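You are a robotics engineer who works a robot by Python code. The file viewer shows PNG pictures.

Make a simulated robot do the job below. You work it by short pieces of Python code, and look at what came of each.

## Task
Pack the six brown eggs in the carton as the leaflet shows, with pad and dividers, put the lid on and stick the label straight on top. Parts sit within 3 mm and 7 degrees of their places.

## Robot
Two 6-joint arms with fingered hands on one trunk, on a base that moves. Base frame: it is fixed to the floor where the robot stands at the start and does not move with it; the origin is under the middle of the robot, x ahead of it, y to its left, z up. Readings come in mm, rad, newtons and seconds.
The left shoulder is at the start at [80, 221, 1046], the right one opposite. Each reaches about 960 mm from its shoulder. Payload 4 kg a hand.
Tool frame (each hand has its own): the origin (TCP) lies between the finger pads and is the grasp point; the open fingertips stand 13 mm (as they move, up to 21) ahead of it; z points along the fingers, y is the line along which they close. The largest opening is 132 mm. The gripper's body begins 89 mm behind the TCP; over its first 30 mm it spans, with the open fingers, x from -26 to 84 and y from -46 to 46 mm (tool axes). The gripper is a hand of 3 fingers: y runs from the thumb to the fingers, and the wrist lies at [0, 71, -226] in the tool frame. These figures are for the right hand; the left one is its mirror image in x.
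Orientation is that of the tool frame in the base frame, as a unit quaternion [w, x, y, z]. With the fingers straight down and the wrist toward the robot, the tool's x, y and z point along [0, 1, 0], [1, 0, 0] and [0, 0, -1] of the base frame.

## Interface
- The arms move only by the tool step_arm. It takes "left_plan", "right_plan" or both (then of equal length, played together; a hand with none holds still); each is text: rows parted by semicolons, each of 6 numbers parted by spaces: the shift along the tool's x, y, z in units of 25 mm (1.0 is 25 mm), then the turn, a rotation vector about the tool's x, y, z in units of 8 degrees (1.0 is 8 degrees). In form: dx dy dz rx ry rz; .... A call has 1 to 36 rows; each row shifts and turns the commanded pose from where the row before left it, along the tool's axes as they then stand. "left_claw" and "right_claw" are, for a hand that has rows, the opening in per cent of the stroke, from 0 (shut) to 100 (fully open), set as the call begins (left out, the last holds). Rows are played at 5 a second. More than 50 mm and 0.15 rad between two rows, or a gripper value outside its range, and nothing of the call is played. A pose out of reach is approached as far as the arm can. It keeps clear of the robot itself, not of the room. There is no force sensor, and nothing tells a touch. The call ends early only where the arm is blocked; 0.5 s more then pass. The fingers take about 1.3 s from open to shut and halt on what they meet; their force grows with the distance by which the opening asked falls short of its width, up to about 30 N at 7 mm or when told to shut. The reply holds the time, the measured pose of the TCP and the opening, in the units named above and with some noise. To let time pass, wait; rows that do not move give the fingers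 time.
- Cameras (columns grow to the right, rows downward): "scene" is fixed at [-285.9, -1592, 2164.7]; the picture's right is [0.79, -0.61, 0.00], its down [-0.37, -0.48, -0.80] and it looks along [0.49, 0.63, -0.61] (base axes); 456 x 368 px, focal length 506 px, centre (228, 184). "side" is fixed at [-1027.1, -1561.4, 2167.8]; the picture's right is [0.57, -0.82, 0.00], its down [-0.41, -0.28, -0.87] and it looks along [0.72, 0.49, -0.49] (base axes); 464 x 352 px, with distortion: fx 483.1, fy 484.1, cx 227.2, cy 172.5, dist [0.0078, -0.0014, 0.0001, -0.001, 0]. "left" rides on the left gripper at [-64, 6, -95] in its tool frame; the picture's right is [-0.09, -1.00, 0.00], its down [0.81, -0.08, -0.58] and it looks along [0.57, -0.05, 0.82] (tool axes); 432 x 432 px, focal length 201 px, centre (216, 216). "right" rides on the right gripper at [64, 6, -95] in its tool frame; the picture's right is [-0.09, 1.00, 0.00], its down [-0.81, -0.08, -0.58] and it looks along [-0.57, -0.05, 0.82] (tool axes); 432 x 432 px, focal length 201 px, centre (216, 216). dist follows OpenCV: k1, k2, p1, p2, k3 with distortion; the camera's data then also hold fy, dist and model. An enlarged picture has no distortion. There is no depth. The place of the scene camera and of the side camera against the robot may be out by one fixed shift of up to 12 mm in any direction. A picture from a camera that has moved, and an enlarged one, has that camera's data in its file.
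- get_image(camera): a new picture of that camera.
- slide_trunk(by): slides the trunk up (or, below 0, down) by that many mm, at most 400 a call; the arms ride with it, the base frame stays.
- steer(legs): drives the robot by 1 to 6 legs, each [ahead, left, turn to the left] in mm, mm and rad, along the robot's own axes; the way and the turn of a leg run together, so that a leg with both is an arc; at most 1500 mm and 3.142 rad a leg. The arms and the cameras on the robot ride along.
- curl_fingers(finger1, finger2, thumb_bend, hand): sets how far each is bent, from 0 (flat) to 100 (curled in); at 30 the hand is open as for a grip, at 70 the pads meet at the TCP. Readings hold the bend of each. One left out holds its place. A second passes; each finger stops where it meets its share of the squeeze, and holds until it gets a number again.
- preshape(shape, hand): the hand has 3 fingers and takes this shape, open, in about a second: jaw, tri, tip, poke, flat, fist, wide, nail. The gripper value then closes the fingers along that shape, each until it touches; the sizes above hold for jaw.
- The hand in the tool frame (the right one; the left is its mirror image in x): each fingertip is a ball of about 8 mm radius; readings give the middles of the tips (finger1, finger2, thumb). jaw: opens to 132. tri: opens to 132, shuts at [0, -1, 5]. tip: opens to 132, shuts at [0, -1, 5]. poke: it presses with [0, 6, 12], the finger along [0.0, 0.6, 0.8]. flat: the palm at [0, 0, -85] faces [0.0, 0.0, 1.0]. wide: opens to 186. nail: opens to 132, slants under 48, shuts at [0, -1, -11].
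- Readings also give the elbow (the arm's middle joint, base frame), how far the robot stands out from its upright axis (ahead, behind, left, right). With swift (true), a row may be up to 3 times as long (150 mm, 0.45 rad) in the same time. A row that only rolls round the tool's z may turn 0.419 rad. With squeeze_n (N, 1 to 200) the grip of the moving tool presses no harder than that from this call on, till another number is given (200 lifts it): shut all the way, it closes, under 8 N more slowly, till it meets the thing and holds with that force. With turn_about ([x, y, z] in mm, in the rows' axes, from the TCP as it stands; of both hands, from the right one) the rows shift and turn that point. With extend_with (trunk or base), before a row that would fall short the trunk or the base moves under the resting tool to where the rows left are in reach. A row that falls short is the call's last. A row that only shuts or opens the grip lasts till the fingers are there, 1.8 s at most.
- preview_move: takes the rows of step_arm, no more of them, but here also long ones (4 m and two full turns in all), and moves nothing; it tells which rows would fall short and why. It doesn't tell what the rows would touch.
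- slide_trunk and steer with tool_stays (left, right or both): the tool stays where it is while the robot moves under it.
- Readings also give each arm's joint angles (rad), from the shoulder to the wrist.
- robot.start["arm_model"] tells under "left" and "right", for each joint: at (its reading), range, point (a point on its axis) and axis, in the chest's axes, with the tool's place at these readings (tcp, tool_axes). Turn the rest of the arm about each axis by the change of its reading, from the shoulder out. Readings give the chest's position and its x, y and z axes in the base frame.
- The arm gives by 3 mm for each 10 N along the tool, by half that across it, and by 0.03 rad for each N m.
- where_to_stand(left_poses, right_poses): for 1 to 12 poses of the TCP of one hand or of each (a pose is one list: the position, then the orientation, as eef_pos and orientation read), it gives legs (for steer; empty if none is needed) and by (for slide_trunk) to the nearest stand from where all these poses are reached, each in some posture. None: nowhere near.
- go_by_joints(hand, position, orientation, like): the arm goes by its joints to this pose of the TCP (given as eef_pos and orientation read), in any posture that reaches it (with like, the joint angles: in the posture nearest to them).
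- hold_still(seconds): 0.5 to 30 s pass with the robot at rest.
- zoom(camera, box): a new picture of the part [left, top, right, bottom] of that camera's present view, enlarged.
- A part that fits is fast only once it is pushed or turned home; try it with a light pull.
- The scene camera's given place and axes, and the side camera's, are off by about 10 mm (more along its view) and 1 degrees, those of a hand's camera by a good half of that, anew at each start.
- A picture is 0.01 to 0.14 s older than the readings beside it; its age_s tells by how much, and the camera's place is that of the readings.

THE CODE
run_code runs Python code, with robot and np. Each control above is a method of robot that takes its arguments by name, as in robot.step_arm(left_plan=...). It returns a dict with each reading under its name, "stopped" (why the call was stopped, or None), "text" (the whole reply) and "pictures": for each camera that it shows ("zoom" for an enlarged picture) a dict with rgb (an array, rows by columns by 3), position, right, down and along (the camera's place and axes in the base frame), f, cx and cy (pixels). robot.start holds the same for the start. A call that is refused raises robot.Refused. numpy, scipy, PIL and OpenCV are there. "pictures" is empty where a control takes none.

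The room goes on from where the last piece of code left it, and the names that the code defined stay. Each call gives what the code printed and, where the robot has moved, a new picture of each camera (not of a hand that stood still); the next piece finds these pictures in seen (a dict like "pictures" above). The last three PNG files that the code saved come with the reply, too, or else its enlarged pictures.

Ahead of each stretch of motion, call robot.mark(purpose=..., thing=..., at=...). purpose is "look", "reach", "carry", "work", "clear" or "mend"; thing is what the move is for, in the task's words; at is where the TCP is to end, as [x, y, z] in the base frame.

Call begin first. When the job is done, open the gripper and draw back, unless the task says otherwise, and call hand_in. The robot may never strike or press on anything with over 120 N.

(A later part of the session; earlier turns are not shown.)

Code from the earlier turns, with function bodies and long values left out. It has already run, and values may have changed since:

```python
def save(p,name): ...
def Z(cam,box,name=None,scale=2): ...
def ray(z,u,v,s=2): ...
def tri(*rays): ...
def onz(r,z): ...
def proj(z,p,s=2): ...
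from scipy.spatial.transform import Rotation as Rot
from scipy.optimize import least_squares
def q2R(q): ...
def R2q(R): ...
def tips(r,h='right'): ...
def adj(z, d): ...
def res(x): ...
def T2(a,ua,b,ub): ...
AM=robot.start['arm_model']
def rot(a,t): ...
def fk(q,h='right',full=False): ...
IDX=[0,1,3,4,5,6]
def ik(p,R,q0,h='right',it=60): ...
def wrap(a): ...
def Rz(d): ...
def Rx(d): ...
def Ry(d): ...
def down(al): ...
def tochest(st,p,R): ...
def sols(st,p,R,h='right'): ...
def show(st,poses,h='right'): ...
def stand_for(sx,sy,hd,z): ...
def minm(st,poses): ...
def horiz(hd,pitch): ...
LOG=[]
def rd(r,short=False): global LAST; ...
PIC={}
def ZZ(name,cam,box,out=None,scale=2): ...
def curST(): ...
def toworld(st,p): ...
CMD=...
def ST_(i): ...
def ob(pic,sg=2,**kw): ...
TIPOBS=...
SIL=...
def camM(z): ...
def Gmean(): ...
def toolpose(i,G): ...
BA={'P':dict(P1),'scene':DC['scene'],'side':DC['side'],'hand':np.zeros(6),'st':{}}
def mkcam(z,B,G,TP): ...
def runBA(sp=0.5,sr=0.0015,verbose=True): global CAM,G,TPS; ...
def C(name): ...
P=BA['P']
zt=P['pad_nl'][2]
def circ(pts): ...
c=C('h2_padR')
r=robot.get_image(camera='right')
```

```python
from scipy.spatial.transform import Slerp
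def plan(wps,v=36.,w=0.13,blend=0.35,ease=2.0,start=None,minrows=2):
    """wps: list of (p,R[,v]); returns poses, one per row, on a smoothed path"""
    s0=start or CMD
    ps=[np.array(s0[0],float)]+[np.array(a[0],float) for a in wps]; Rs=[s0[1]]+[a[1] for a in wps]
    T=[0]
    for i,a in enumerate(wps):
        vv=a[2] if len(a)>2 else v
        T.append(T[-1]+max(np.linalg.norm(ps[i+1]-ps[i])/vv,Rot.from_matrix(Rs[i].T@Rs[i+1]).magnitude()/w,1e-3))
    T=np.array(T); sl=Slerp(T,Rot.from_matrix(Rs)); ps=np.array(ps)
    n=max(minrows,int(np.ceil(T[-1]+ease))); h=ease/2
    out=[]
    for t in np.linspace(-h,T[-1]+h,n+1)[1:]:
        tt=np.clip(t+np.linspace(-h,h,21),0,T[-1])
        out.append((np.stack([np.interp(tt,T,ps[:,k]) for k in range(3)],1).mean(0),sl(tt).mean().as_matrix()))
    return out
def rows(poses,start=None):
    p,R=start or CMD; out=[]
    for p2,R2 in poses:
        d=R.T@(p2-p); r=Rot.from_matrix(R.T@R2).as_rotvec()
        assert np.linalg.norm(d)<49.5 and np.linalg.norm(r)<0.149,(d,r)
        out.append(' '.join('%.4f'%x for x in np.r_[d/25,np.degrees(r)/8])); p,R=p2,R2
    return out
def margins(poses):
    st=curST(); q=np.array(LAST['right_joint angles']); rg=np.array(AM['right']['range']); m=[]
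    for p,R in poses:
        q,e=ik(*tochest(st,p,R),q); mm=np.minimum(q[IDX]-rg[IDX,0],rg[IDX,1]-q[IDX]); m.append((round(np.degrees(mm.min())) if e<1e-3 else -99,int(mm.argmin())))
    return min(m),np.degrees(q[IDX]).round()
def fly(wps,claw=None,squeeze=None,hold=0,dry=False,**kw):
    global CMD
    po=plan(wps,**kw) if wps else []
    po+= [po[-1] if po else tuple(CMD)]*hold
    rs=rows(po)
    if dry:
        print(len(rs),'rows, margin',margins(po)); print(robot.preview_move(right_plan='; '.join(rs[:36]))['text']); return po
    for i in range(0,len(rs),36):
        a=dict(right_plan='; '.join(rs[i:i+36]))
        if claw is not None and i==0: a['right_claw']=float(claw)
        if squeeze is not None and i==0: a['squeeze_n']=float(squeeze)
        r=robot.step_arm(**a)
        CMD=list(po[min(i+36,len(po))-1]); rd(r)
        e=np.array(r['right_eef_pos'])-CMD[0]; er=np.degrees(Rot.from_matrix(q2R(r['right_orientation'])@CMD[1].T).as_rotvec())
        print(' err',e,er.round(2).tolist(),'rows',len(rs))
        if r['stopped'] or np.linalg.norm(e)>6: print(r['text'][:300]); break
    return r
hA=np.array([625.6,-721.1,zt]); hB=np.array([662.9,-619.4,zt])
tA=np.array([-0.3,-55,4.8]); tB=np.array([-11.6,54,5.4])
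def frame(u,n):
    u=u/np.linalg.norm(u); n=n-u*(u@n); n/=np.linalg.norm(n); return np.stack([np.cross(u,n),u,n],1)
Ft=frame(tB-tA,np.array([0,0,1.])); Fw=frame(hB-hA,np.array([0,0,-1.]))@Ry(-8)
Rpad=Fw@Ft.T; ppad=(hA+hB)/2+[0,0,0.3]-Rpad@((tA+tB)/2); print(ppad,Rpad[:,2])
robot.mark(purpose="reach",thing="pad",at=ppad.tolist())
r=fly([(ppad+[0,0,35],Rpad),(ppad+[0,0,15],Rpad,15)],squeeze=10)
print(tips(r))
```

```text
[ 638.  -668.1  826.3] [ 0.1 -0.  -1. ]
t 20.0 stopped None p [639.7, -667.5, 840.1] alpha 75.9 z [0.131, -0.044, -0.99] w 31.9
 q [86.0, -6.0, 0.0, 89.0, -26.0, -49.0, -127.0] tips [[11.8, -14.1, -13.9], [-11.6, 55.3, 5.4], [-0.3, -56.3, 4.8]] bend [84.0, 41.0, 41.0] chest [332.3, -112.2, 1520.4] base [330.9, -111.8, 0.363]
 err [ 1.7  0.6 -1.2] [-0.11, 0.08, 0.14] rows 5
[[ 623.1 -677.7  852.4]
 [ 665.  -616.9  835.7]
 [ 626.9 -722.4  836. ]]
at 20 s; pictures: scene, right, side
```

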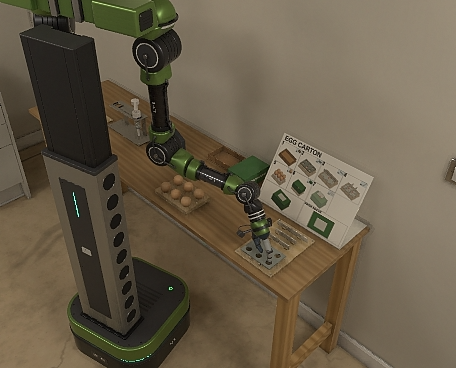

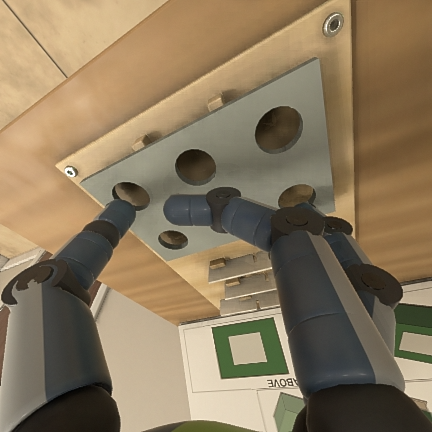

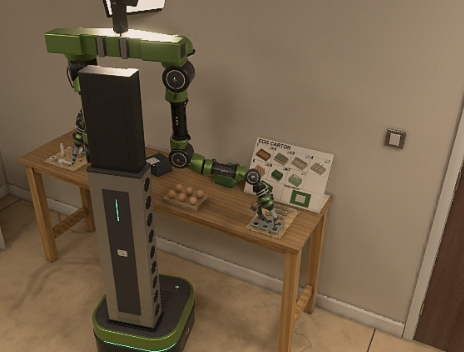

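```python
ZZ('h4_L','right',[55,140,205,290],'a.png')
ZZ('h4_R','right',[215,5,375,235],'b.png')
ZZ('side_h4','side',[236,190,312,248],'c.png')
ZZ('sc_h4','scene',[228,222,304,283])
P=BA['P']
for n in ('h4_L','h4_R'):
    print(n,{k:proj(C(n),P[k]).round().tolist() for k in ('pad_nr','pad_fr','pad_nl','pad_fl','screw_nr','screw_nl')},proj(C(n),tips(LAST)))
print(proj(C('side_h4'),tips(LAST)))
print(Gmean()[2]); print(toolpose(len(LOG)-1,G)[0]-CMD[0])
```

```text
h4_L {'pad_nr': [145.0, 254.0], 'pad_fr': [647.0, 702.0], 'pad_nl': [1528.0, -460.0], 'pad_fl': [1617.0, 414.0], 'screw_nr': [91.0, 187.0], 'screw_nl': [1610.0, -658.0]} [[ 750.3  400.1]
 [1458.5  436. ]
 [ 400.7  427.1]]
h4_R {'pad_nr': [-375.0, 673.0], 'pad_fr': [-48.0, 965.0], 'pad_nl': [527.0, 207.0], 'pad_fl': [585.0, 777.0], 'screw_nr': [-410.0, 629.0], 'screw_nl': [580.0, 78.0]} [[  19.7  768. ]
 [ 481.5  791.4]
 [-208.3  785.7]]
[[375.9 379.5]
 [294.8 312.5]
 [479.3 448.8]]
[[ 61.2   6.9 -94. ]
 [ 60.9   5.4 -95.3]
 [ 61.6   7.3 -93.7]
 [ 60.8   6.3 -94.9]
 [ 61.9   2.8 -93.1]]
[ 1.1 -1.2 -1.8]
at 20 s; pictures: a.png, b.png, c.png
```

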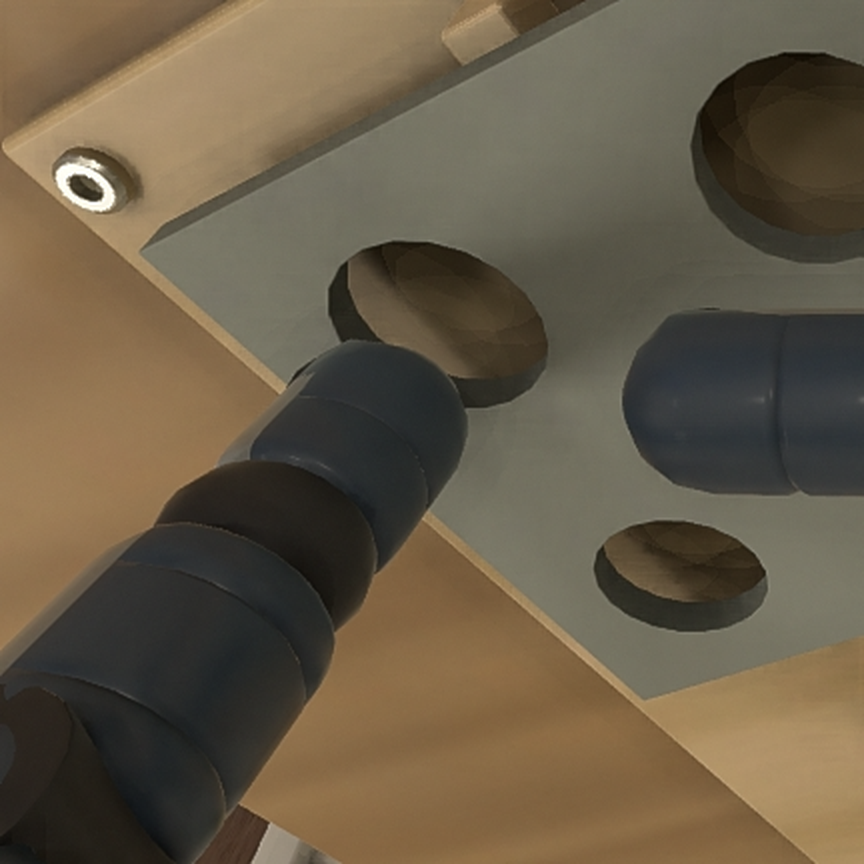

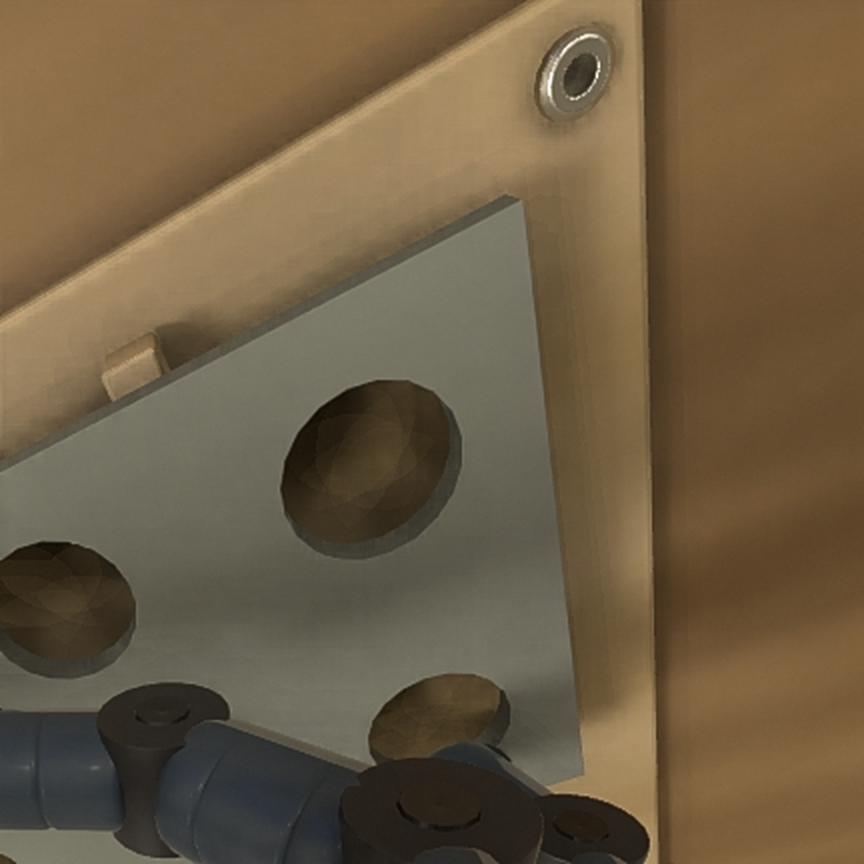

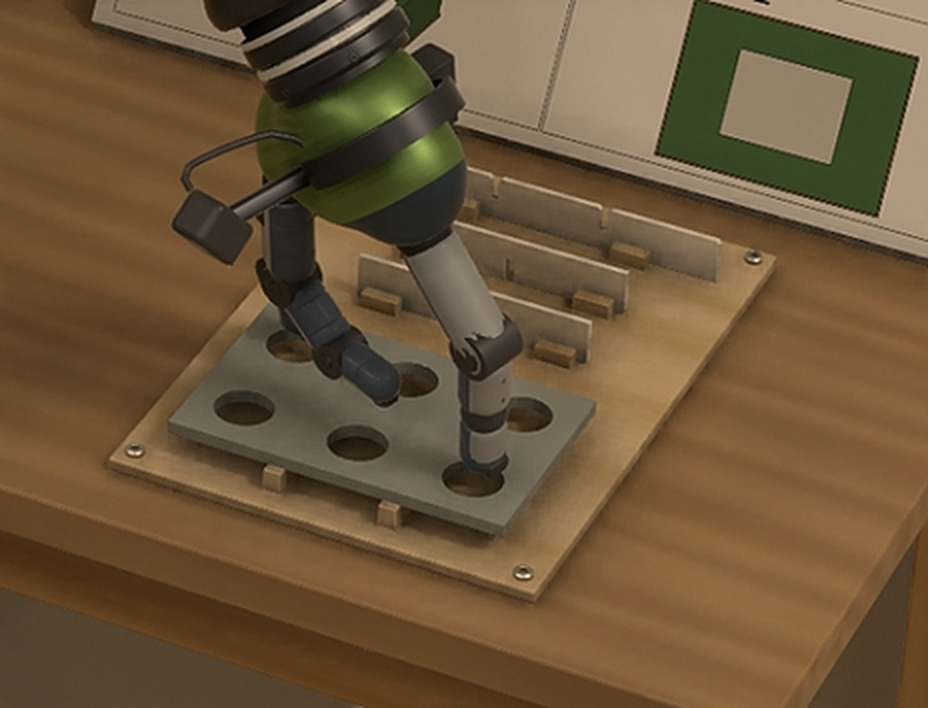

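```python
ob('h4_L',pad_nr=(141,251),pad_fr=(646,699),screw_nr=(87,184))
ob('h4_R',pad_nl=(522,200),pad_fl=(583,774),screw_nl=(577,75))
TIPOBS+=[('side_h3',0,(411,427),2.5),('sc_h3',0,(381,386),2.5),('side_h4',0,(378,381),2.5)]
SIL+=[('h4_L',0,[(622,400),(640,345),(690,312),(640,455),(700,490)]),('h4_L',2,[(468,425),(450,378),(405,348),(355,340)])]
runBA(sp=0.9,sr=0.002)
i=len(LOG)-1; print(TPS[i][0]-CMD[0],np.degrees(Rot.from_matrix(TPS[i][1]@CMD[1].T).as_rotvec()).round(2).tolist())
print({k:BA['P'][k] for k in ('pad_nr','pad_fr','pad_nl','pad_fl')})
r=rd(robot.curl_fingers(finger2=44.5,thumb_bend=44.5,hand="right"))
```

```text
cost 21.6 n 304 hand rot [-0.0, -0.3, -0.31] cam in tool [ 63.6   8.2 -96. ] sd [0.4 0.4 0.5] r 8.41
worst [(('sc_kit', 'pad_fr'), np.float64(-1.6)), (('side_hand0', 2), np.float64(-1.1)), (('sc_carton', 'carton_top_farright'), np.float64(-1.1)), (('h1_carton', 'lid_top_nl'), np.float64(1.0)), (('h0_thumb', 2), np.float64(1.0)), (('side_tabR', 'tab_fr'), np.float64(-1.0))]
 st -1 [0.0, -0.02, 0.02] [-0.2 -0.2 -0.3]
 st 2 [-0.01, 0.01, -0.07] [-0.  -0.1  0.1]
 st 3 [0.02, 0.02, 0.03] [-0.2  0.  -0.1]
 st 4 [0.0, 0.0, -0.0] [0.2 0.3 0.1]
 st 5 [0.02, -0.01, -0.04] [0.2 0.1 0.2]
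[ 1.4 -0.7 -1.5] [-0.09, 0.03, 0.07]
{'pad_nr': array([ 605.9, -745.1,  821.5]), 'pad_fr': array([ 698.5, -734.9,  821.4]), 'pad_nl': array([ 590.2, -605. ,  821.5]), 'pad_fl': array([ 682.6, -594.7,  821.5])}
t 21.4 stopped None p [639.7, -667.5, 840.1] alpha 75.9 z [0.131, -0.044, -0.99] w 30.6
 q [86.0, -6.0, 0.0, 89.0, -26.0, -49.0, -127.0] tips [[12.3, -16.9, -21.3], [-12.2, 51.5, 6.5], [-0.5, -52.6, 4.0]] bend [88.0, 44.0, 43.0] chest [332.3, -112.2, 1520.4] base [330.9, -111.8, 0.363]
at 21 s; pictures: scene, side
```

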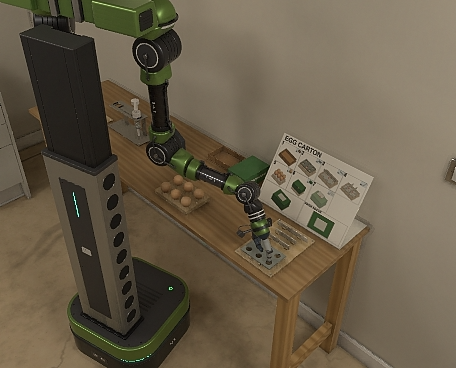

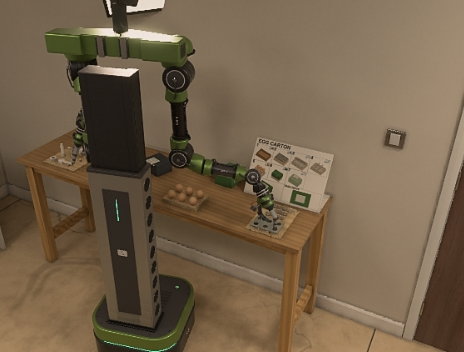

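```python
off=np.array([1.2,-0.5,-1.2])
tgt=ppad+[0,0.3,-0.3]-off
r=fly([(tgt,Rpad,8)],squeeze=10)
ZZ('h5_L','right',[35,150,185,300],'a.png')
ZZ('h5_R','right',[225,15,385,245],'b.png')
ZZ('side_h5','side',[236,190,312,248],'c.png')
print(toolpose(len(LOG)-1,G)[0]-CMD[0],tips(r))
```

```text
t 23.2 stopped None p [636.2, -667.4, 827.0] alpha 75.9 z [0.131, -0.044, -0.99] w 30.4
 q [86.0, -6.0, 0.0, 87.0, -27.0, -46.0, -125.0] tips [[12.3, -16.9, -21.3], [-12.2, 51.5, 6.5], [-0.5, -52.6, 4.0]] bend [88.0, 44.0, 43.0] chest [332.3, -112.3, 1520.4] base [330.9, -111.8, 0.363]
 err [-0.6 -0.1 -0.2] [-0.11, 0.08, 0.14] rows 4
[-0.1 -0.  -0.3] [[ 617.5 -679.9  846.6]
 [ 661.3 -620.7  821.7]
 [ 624.4 -718.7  823.7]]
at 23 s; pictures: scene, right, side, a.png, b.png, c.png
```

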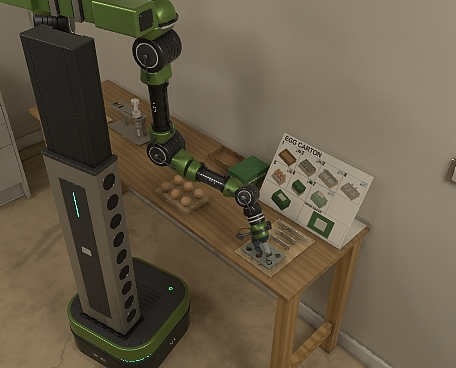

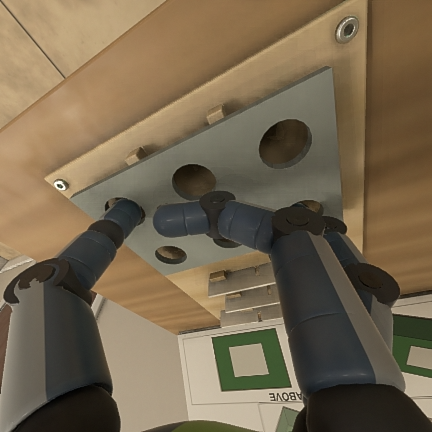

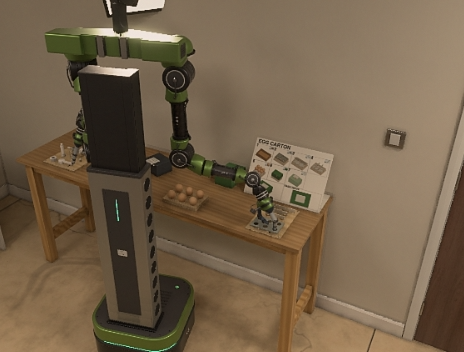

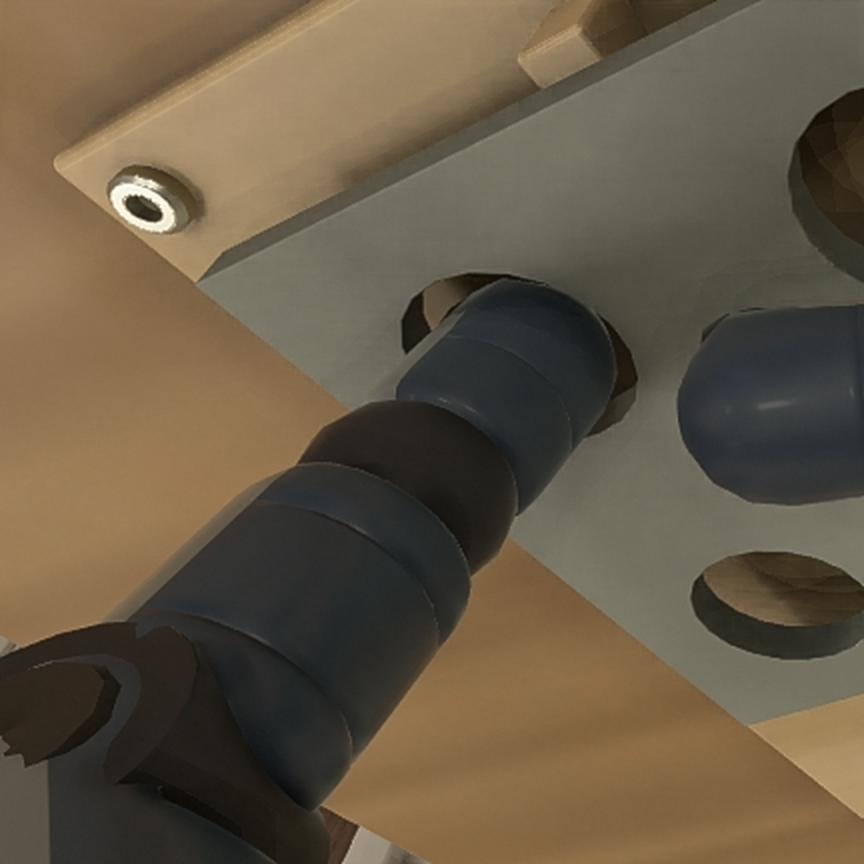

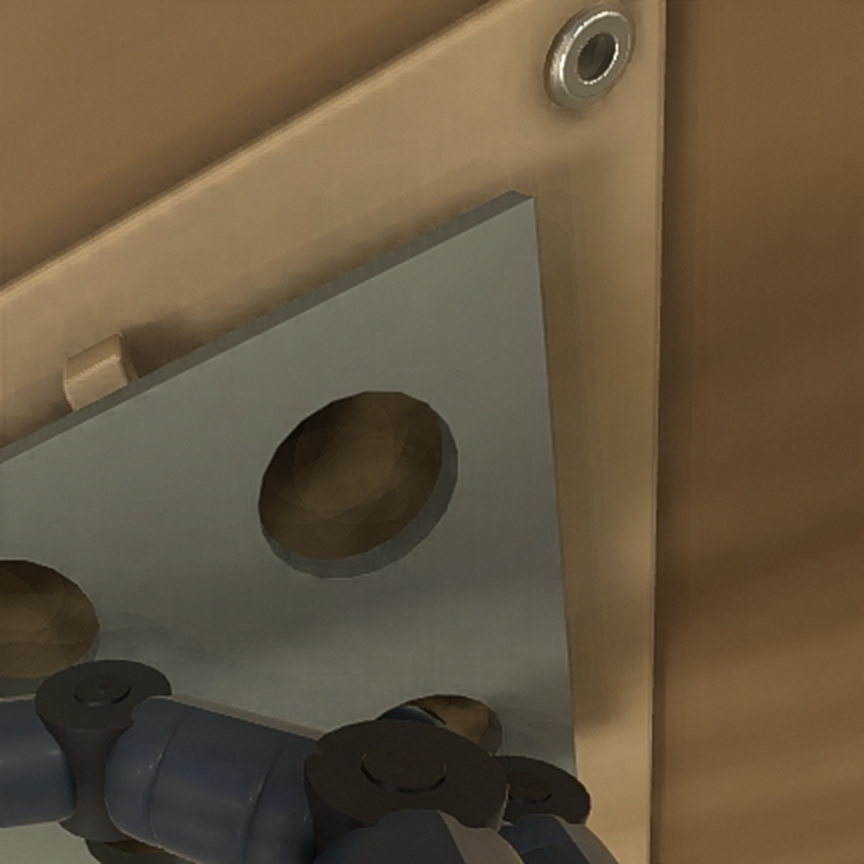

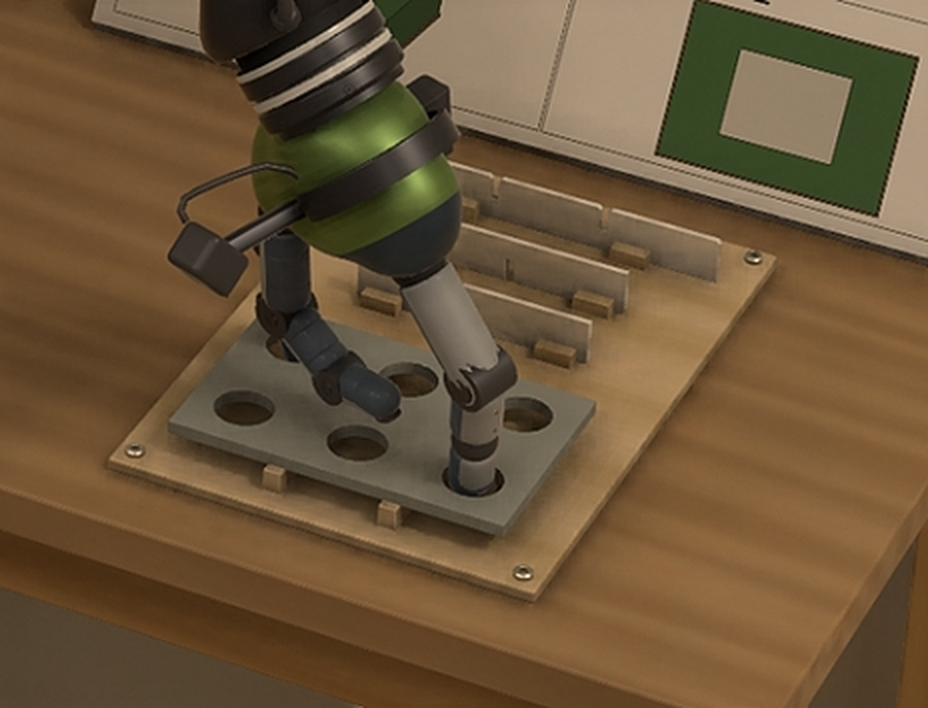

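```python
def camat(z,p,R): return mkcam(z,BA,G,{z['state']:(p,R)})
def pnp(obs,sp=1.0,sr=0.002,P=None,sg=2):
    """obs: (pic,name or xyz,uv). true tool pose of that state"""
    P=P or BA['P']; i=PIC[obs[0][0]]['state']; p0,R0=toolpose(i,G)
    def pose(x): return p0+x[3:],Rot.from_rotvec(x[:3]).as_matrix()@R0
    def f(x):
        p,R=pose(x); r=[]
        for pic,k,uv in obs: r+=list((proj(camat(PIC[pic],p,R),P[k] if isinstance(k,str) else k)-uv)/sg)
        return np.r_[r,x[:3]/sr,x[3:]/sp]
    s=least_squares(f,np.zeros(6),x_scale=[.002]*3+[1]*3); p,R=pose(s.x); TPS[i]=(p,R)
    print('pnp res',(s.fun[:-6]*sg).round(0),'true-cmd',p-CMD[0],np.degrees(Rot.from_matrix(R@CMD[1].T).as_rotvec()).round(2).tolist())
    return p,R
p,R=pnp([('h5_L','pad_nr',(197,285)),('h5_L','pad_fr',(750,724)),('h5_L','screw_nr',(143,204)),('h5_R','pad_nl',(533,198)),('h5_R','screw_nl',(596,56))])
print(p+np.array([[-12,51.5,5.4],[-0.3,-52.5,4.5]])@R.T,hB,hA)
```

```text
pnp res [ 0. -2. -2.  1.  1.  1.  2.  1. -2. -1.] true-cmd [ 1.1 -1.3 -1.2] [-0.13, 0.01, 0.05]
[[ 662.7 -621.8  821.7]
 [ 625.9 -719.7  822.2]] [ 662.9 -619.4  821.8] [ 625.6 -721.1  821.8]
at 23 s; pictures: none, as the robot has not moved
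```

```python
r=rd(robot.curl_fingers(finger2=53,thumb_bend=53,hand="right"))
robot.mark(purpose="carry",thing="pad",at=[913,-110,815])
r=fly([(CMD[0]+[0,0,12],Rpad,8),(CMD[0]+[4,8,50],Rpad,20)])
ZZ('h6_L','right',[35,150,185,300],'a.png')
ZZ('h6_R','right',[225,15,385,245],'b.png')
ZZ('side_h6','side',[236,180,312,238],'c.png')
```

```text
t 24.2 stopped None p [636.0, -667.1, 827.5] alpha 75.9 z [0.131, -0.042, -0.99] w 23.6
 q [86.0, -6.0, 0.0, 87.0, -27.0, -47.0, -125.0] tips [[12.3, -16.9, -21.3], [-12.5, 50.7, 5.5], [0.7, -43.2, 4.3]] bend [88.0, 44.0, 50.0] chest [332.3, -112.2, 1520.4] base [330.9, -111.8, 0.363]
t 26.2 stopped None p [641.3, -659.1, 877.5] alpha 75.9 z [0.131, -0.044, -0.99] w 23.6
 q [85.0, -8.0, 0.0, 97.0, -25.0, -54.0, -129.0] tips [[12.3, -16.9, -21.3], [-12.5, 50.7, 5.5], [0.3, -43.0, 5.5]] bend [88.0, 44.0, 50.0] chest [332.3, -112.2, 1520.4] base [330.9, -111.8, 0.363]
 err [0.5 0.2 0.3] [-0.11, 0.08, 0.14] rows 6
at 26 s; pictures: scene, right, side, a.png, b.png, c.png
```

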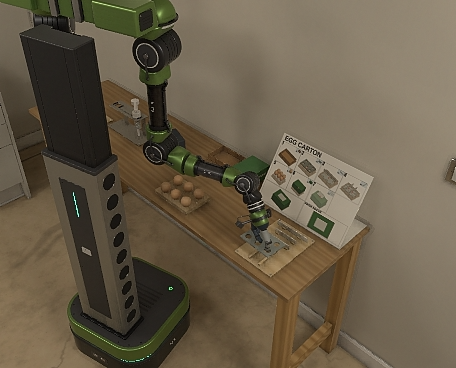

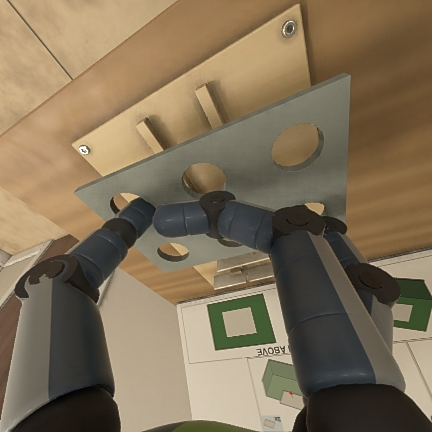

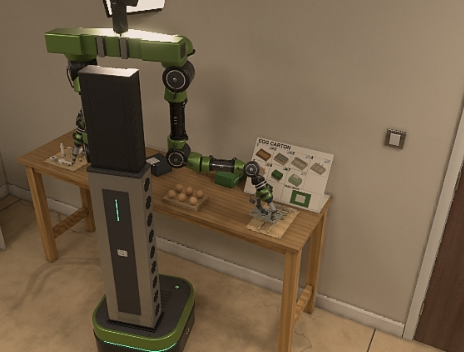

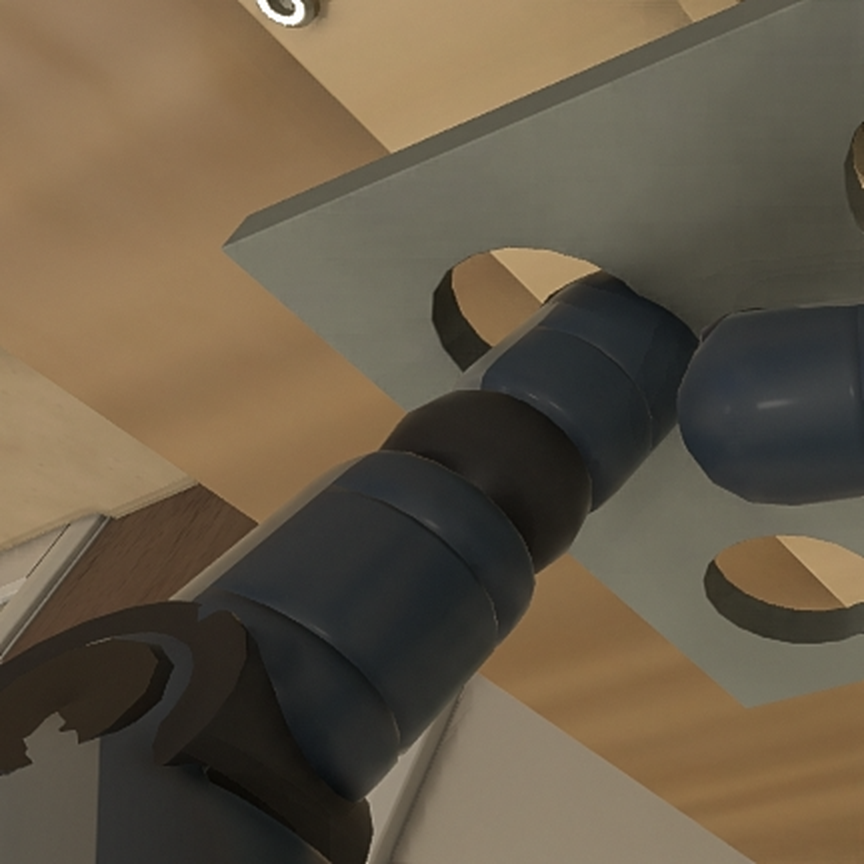

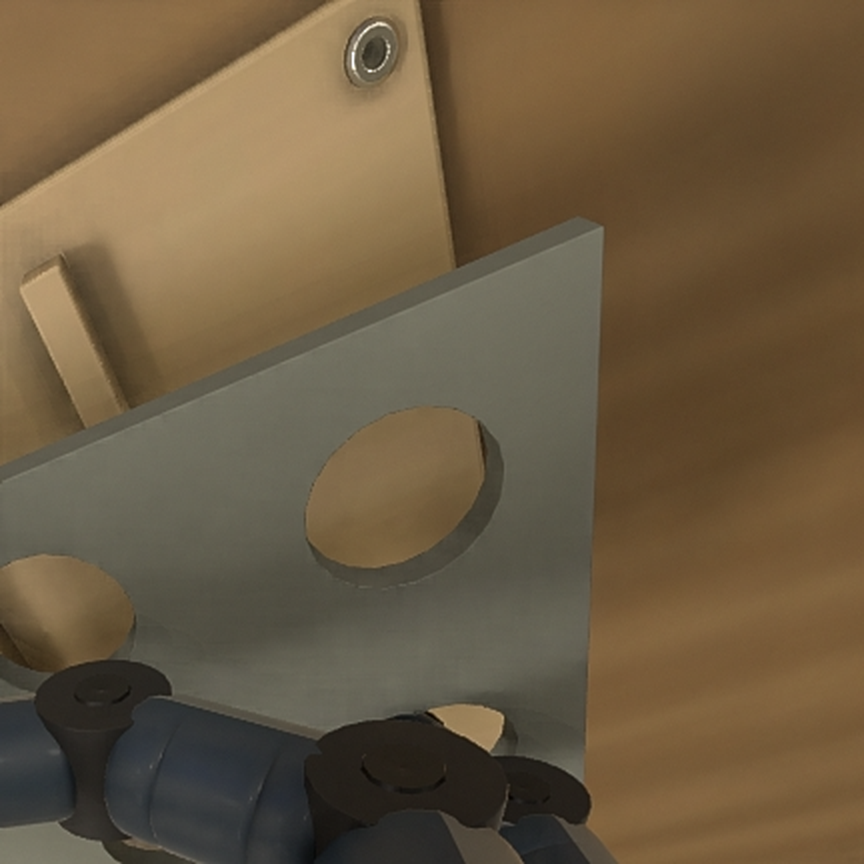

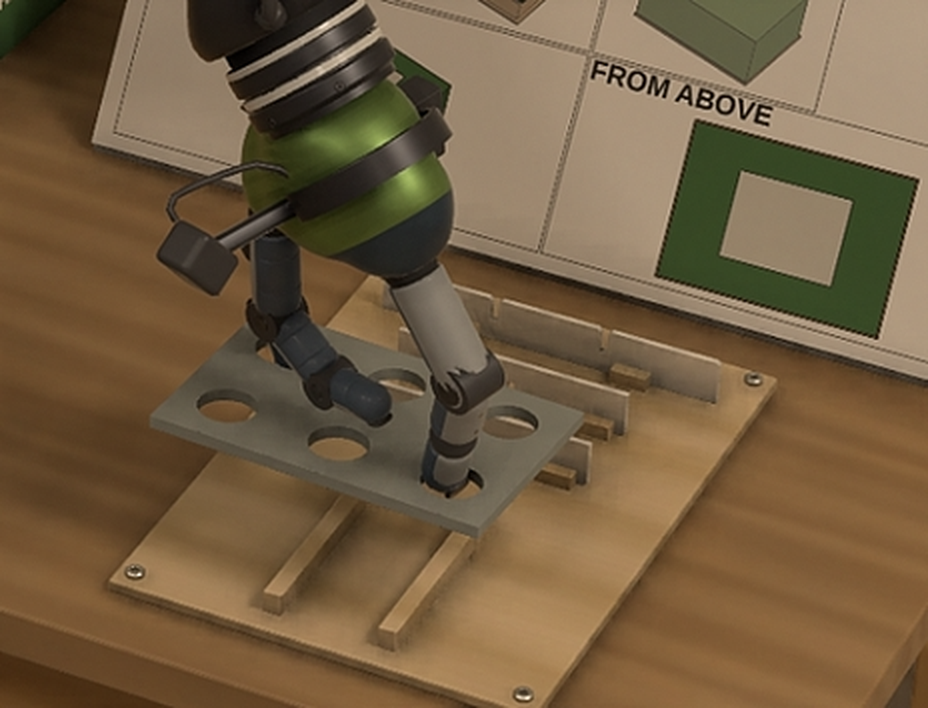

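```python
def fitbody(model,obs,p0,R0,sg=2,verbose=True,prior=None):
    cams={o[0]:C(o[0]) for o in obs}
    def pose(x): return p0+x[3:],Rot.from_rotvec(x[:3]).as_matrix()@R0
    def f(x):
        p,R=pose(x); r=[]
        for o in obs:
            m=model[o[1]] if isinstance(o[1],str) else o[1]
            r+=list((proj(cams[o[0]],p+R@np.array(m,float))-o[2])/(o[3] if len(o)>3 else sg))
        if prior is not None: r+=list(x/np.array(prior))
        return np.array(r)
    s=least_squares(f,np.zeros(6),x_scale=[.01]*3+[1]*3); p,R=pose(s.x)
    sdv=np.sqrt(np.diag(np.linalg.inv(s.jac.T@s.jac)))
    if verbose: print('fit res',s.fun.round(1),'\n p',p,'ypr',Rot.from_matrix(R).as_euler('ZYX',degrees=True).round(2).tolist(),'sd',np.degrees(sdv[:3]).round(2).tolist(),sdv[3:].round(2).tolist())
    return p,R
P=BA['P']
print(np.linalg.norm(P['pad_nl']-P['pad_nr']),np.linalg.norm(P['pad_fl']-P['pad_fr']),np.linalg.norm(P['pad_nl']-P['pad_fl']),np.linalg.norm(P['pad_nr']-P['pad_fr']))
a,b=46.55,70.5
PAD={'nl':(-a,b,0),'nr':(-a,-b,0),'fl':(a,b,0),'fr':(a,-b,0),'nlb':(-a,b,-5),'nrb':(-a,-b,-5),'frb':(a,-b,-5),'flb':(a,b,-5)}
ZZ('h6_S','right',[40,100,160,220])
ob_=[('h6_R','screw_nl',(373,50)),('h6_L','screw_nr',(283,6))]
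pt,Rt=pnp(ob_)
pp,Rp=fitbody(PAD,[('h6_L','nr',(222,247)),('h6_L','nrb',(247,215)),('h6_L','fr',(749,707)),('h6_R','nl',(604,228)),('h6_R','nlb',(580,216)),('side_h6','nl',(150,413)),('side_h6','nr',(481,529)),('side_h6','fr',(585,409))],np.array([648,-660,872.]),Rz(6.4))
padT=(Rt.T@(pp-pt),Rt.T@Rp); print(padT[0])
print(Rp.T@(pt+np.array([[-12.5,50.7,5.5],[0.3,-43,5]])@Rt.T-pp).T)
for k in P:
    if k.startswith('carton'): print(k,P[k])
```

```text
141.01223650773997 141.1385653463203 92.91476327476092 93.11025732480817
pnp res [ 0.  2. -1. -3.] true-cmd [ 0.1 -0.7 -1.7] [-0.11, 0.08, -0.06]
fit res [-0.1 -0.1  0.4  0.8 -0.4  0.6 -0.2 -0.7  0.5  0.5  0.7  0.4 -0.9  0.8 -0.7  2.3] 
 p [ 648.4 -658.   871.1] ypr [3.61, 0.6, 1.01] sd [0.52, 0.24, 0.19] [0.13, 0.28, 0.45]
[-6.1  3.8  5.3]
[[ 20.5 -20.5]
 [ 42.7 -42.5]
 [ -0.4   0.4]]
carton_top_nearleft [860.4 -44.1 827.1]
carton_top_farleft [959.7 -31.6 827.1]
carton_top_farright [ 978.4 -179.5  827.1]
carton_flange_nearleft [854.7 -39.6 800.4]
carton_top_nearright [ 878.2 -191.9  827.1]
at 26 s; pictures: 082_zoom.png
```

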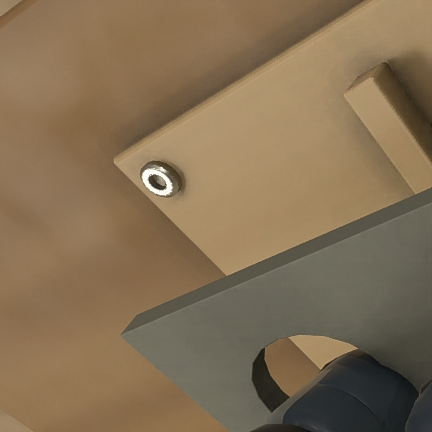

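```python
cc=np.mean([P['carton_top_'+k] for k in ('nearleft','farleft','farright','nearright')],0); cyaw=7.0
def toolfor(T,p,R):
    Rt=R@T[1].T; return p-Rt@T[0],Rt
pT,RT=toolfor(padT,np.array([cc[0],cc[1],843]),Rz(cyaw)); print(pT,RT[:,2])
wps=[(np.array([700,-560,892]),RT),(np.array([800,-330,895]),RT),(np.array([895,-140,892]),RT),(pT+[0,0,30],RT,30),(pT,RT,14)]
fly(wps,dry=True);
```

```text
[ 911.7 -114.1  847.3] [ 0.1 -0.1 -1. ]
22 rows, margin ((6, 4), array([ -11.,   19.,   59.,  -35., -102.,  -43.]))
every row is in reach
right fingertips at the last pose, as now bent (base frame): [[894.0, -128.0, 868.0], [934.0, -67.0, 843.0], [904.0, -157.0, 843.0]]
at 26 s; pictures: scene, side
```

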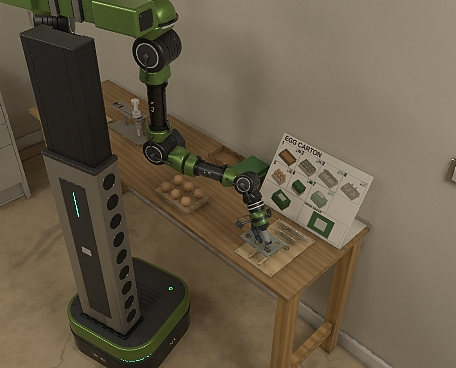

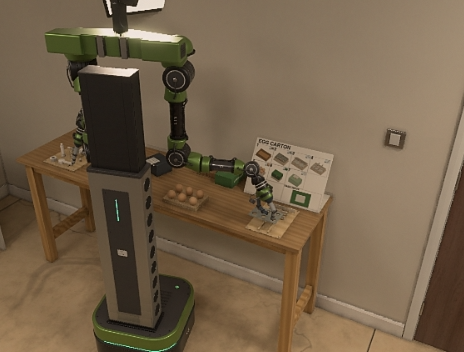

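```python
robot.mark(purpose="carry",thing="pad",at=[912,-114,815])
r=fly(wps)
ZZ('h7_L','right',[45,130,195,280],'a.png')
ZZ('h7_R','right',[225,15,385,245],'b.png')
ZZ('side_h7','side',[178,140,254,198],'c.png')
```

```text
t 31.7 stopped None p [911.9, -114.0, 846.8] alpha 79.1 z [0.145, -0.05, -0.988] w 23.5
 q [-11.0, 18.0, 0.0, 61.0, -35.0, -102.0, -44.0] tips [[12.3, -16.9, -21.3], [-11.7, 49.2, 5.0], [0.7, -41.8, 5.5]] bend [88.0, 44.0, 51.0] chest [333.9, -110.8, 1521.0] base [330.9, -111.8, 0.363]
 err [ 0.2  0.1 -0.5] [0.18, 0.03, 0.01] rows 22
at 32 s; pictures: scene, right, side, a.png, b.png, c.png
```

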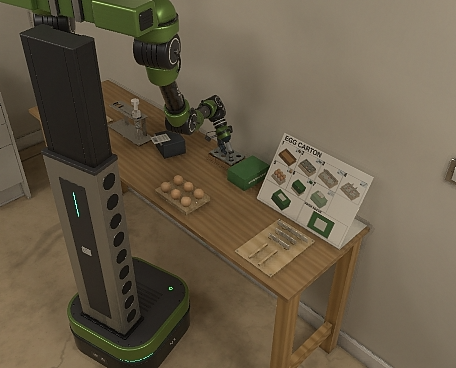

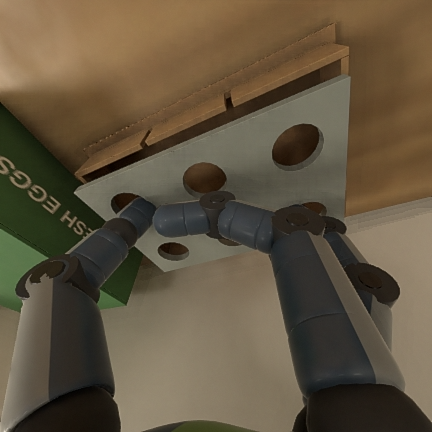

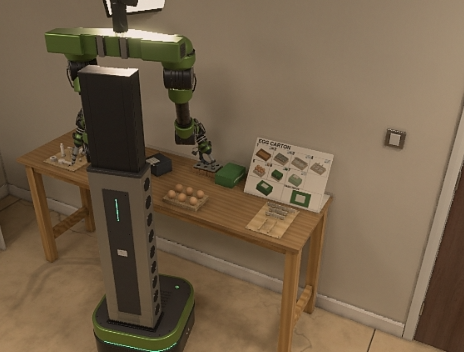

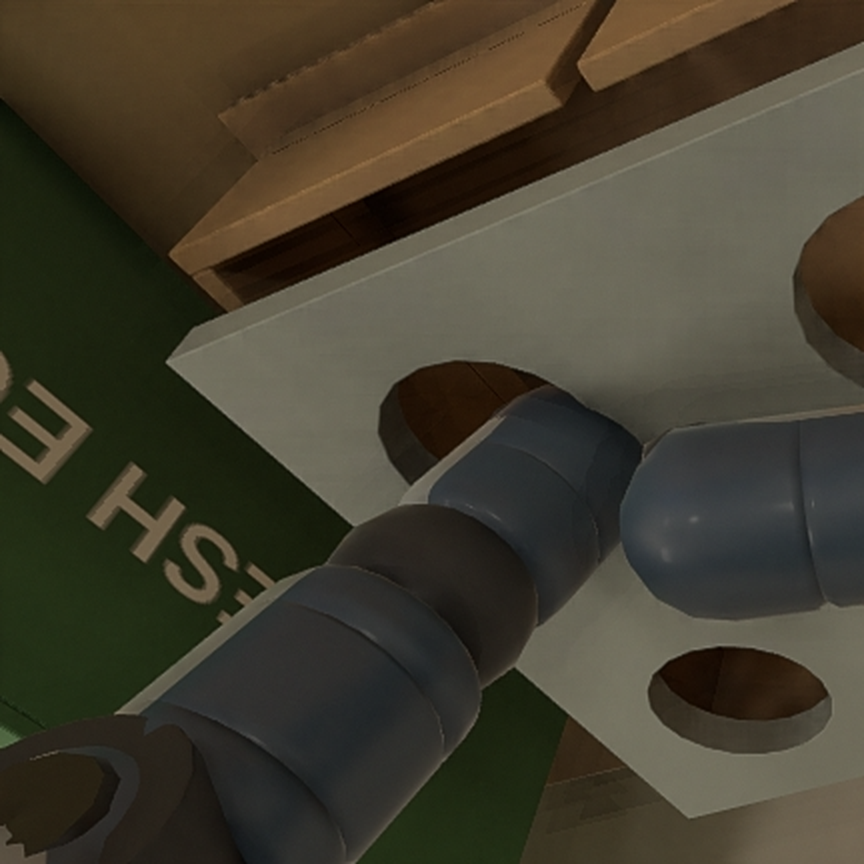

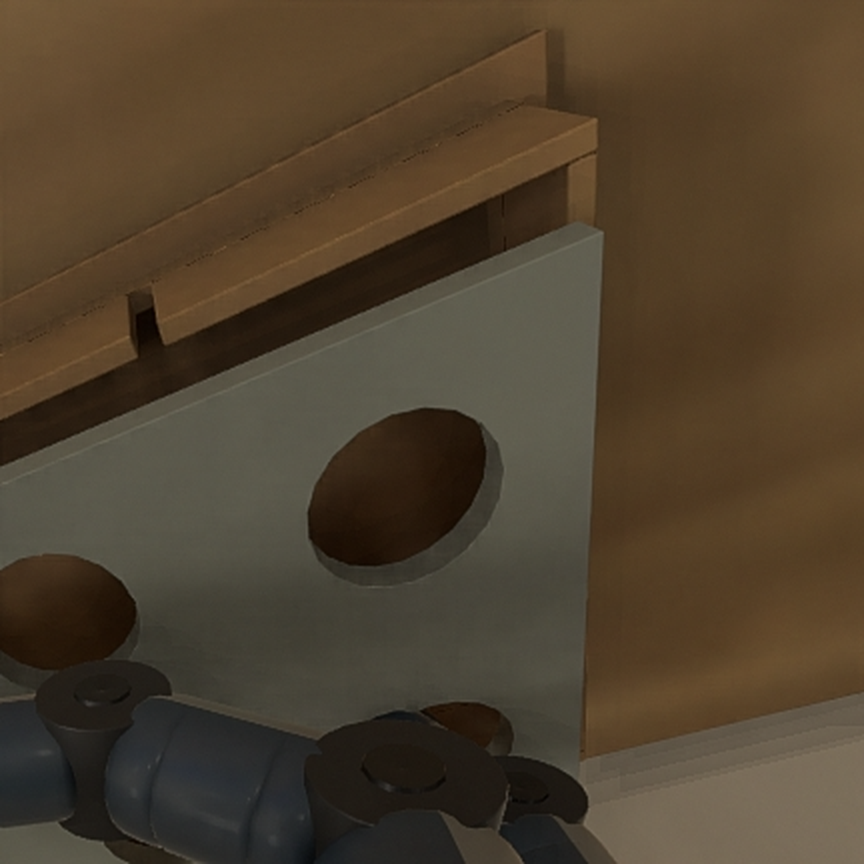

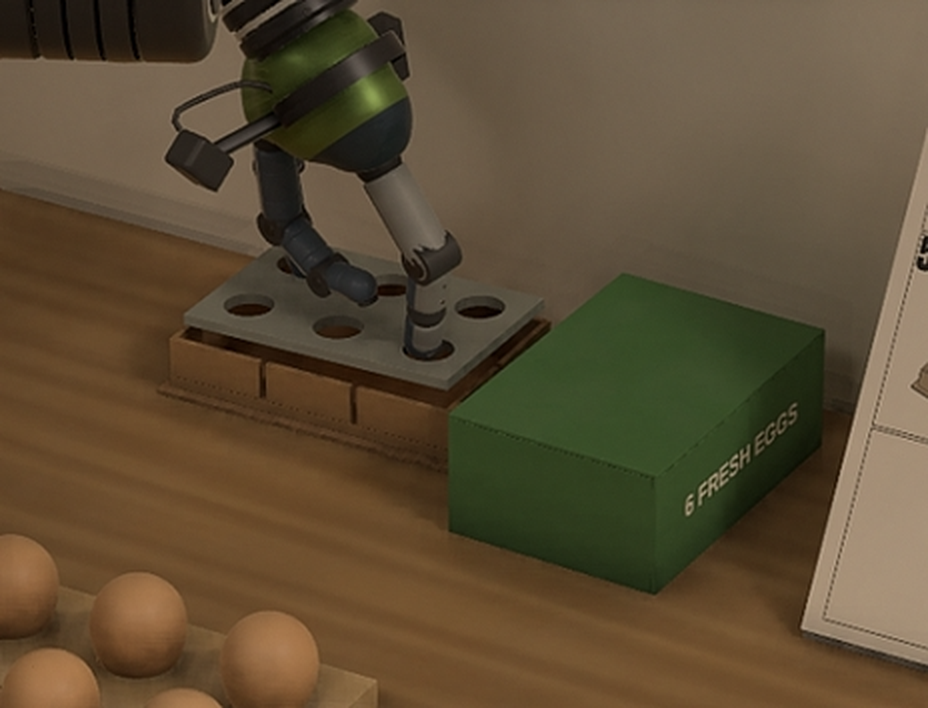

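```python
ZZ('sc_h7','scene',[196,130,272,191],'a.png')
ZZ('h7_lid','right',[60,200,200,340],'b.png')
ob('h7_L',carton_top_nearright=(169,256),carton_flange_nearright=(219,116))
ob('h7_R',carton_top_nearleft=(598,118),carton_flange_nearleft=(545,29))
ob('h7_R',4,carton_top_farleft=(594,757))
ob('h1_carton',3,carton_flange_nearright=(170,699))
ob('side_h7',carton_top_nearleft=(170,337),carton_top_farright=(551,323))
ob('h7_L',PAD7nr=(166,362),PAD7fr=(692,818)); ob('h7_R',PAD7nl=(603,233)); ob('side_h7',PAD7nr=(448,382),PAD7nl=(184,315),PAD7fr=(545,298))
runBA(sp=0.9,sr=0.002)
P=BA['P']
for k in P:
    if k.startswith('carton') or k.startswith('PAD7'): print(k,P[k],BA['sd'][k])
```

```text
cost 25.9 n 332 hand rot [0.01, -0.3, -0.36] cam in tool [ 63.6   8.3 -96. ] sd [0.4 0.4 0.5] r 8.40
worst [(('sc_kit', 'pad_fr'), np.float64(-1.6)), (('h7_R', 'carton_top_farleft'), np.float64(-1.6)), (('sc_carton', 'carton_top_farright'), np.float64(-1.3)), (('side_hand0', 2), np.float64(-1.2)), (('side_h7', 'carton_top_nearleft'), np.float64(1.0)), (('h1_carton', 'lid_top_nl'), np.float64(1.0))]
 st -1 [0.0, -0.02, 0.02] [-0.4 -0.1 -0.3]
 st 2 [-0.01, 0.04, -0.02] [-0.2 -0.1  0.1]
 st 3 [0.02, 0.01, 0.05] [-0.3  0.2  0.1]
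 st 4 [-0.0, 0.0, -0.0] [0.3 0.3 0.2]
 st 5 [0.02, -0.01, -0.03] [0.1 0.2 0.5]
 st 10 [0.01, -0.0, -0.06] [ 0.4 -0.4 -0.6]
carton_top_nearleft [858.7 -44.1 828.7] [0.9 0.8 1. ]
carton_top_farleft [957.8 -31.2 828.6] [1.2 0.9 1. ]
carton_top_farright [ 976.6 -179.3  828.6] [1.1 0.9 1. ]
carton_flange_nearleft [853.2 -39.6 801.7] [1.  0.8 1.3]
carton_top_nearright [ 877.2 -191.7  828.7] [0.9 0.8 1. ]
PAD7fr [ 974.6 -177.   841. ] [1.3 0.9 1.1]
PAD7nl [866.4 -46.8 838.9] [1.1 1.1 1.8]
PAD7nr [ 882.  -187.8  842.1] [0.9 1.  1.1]
carton_flange_nearright [ 872.9 -197.   802.8] [0.9 1.1 1.6]
at 32 s; pictures: a.png, b.png
```

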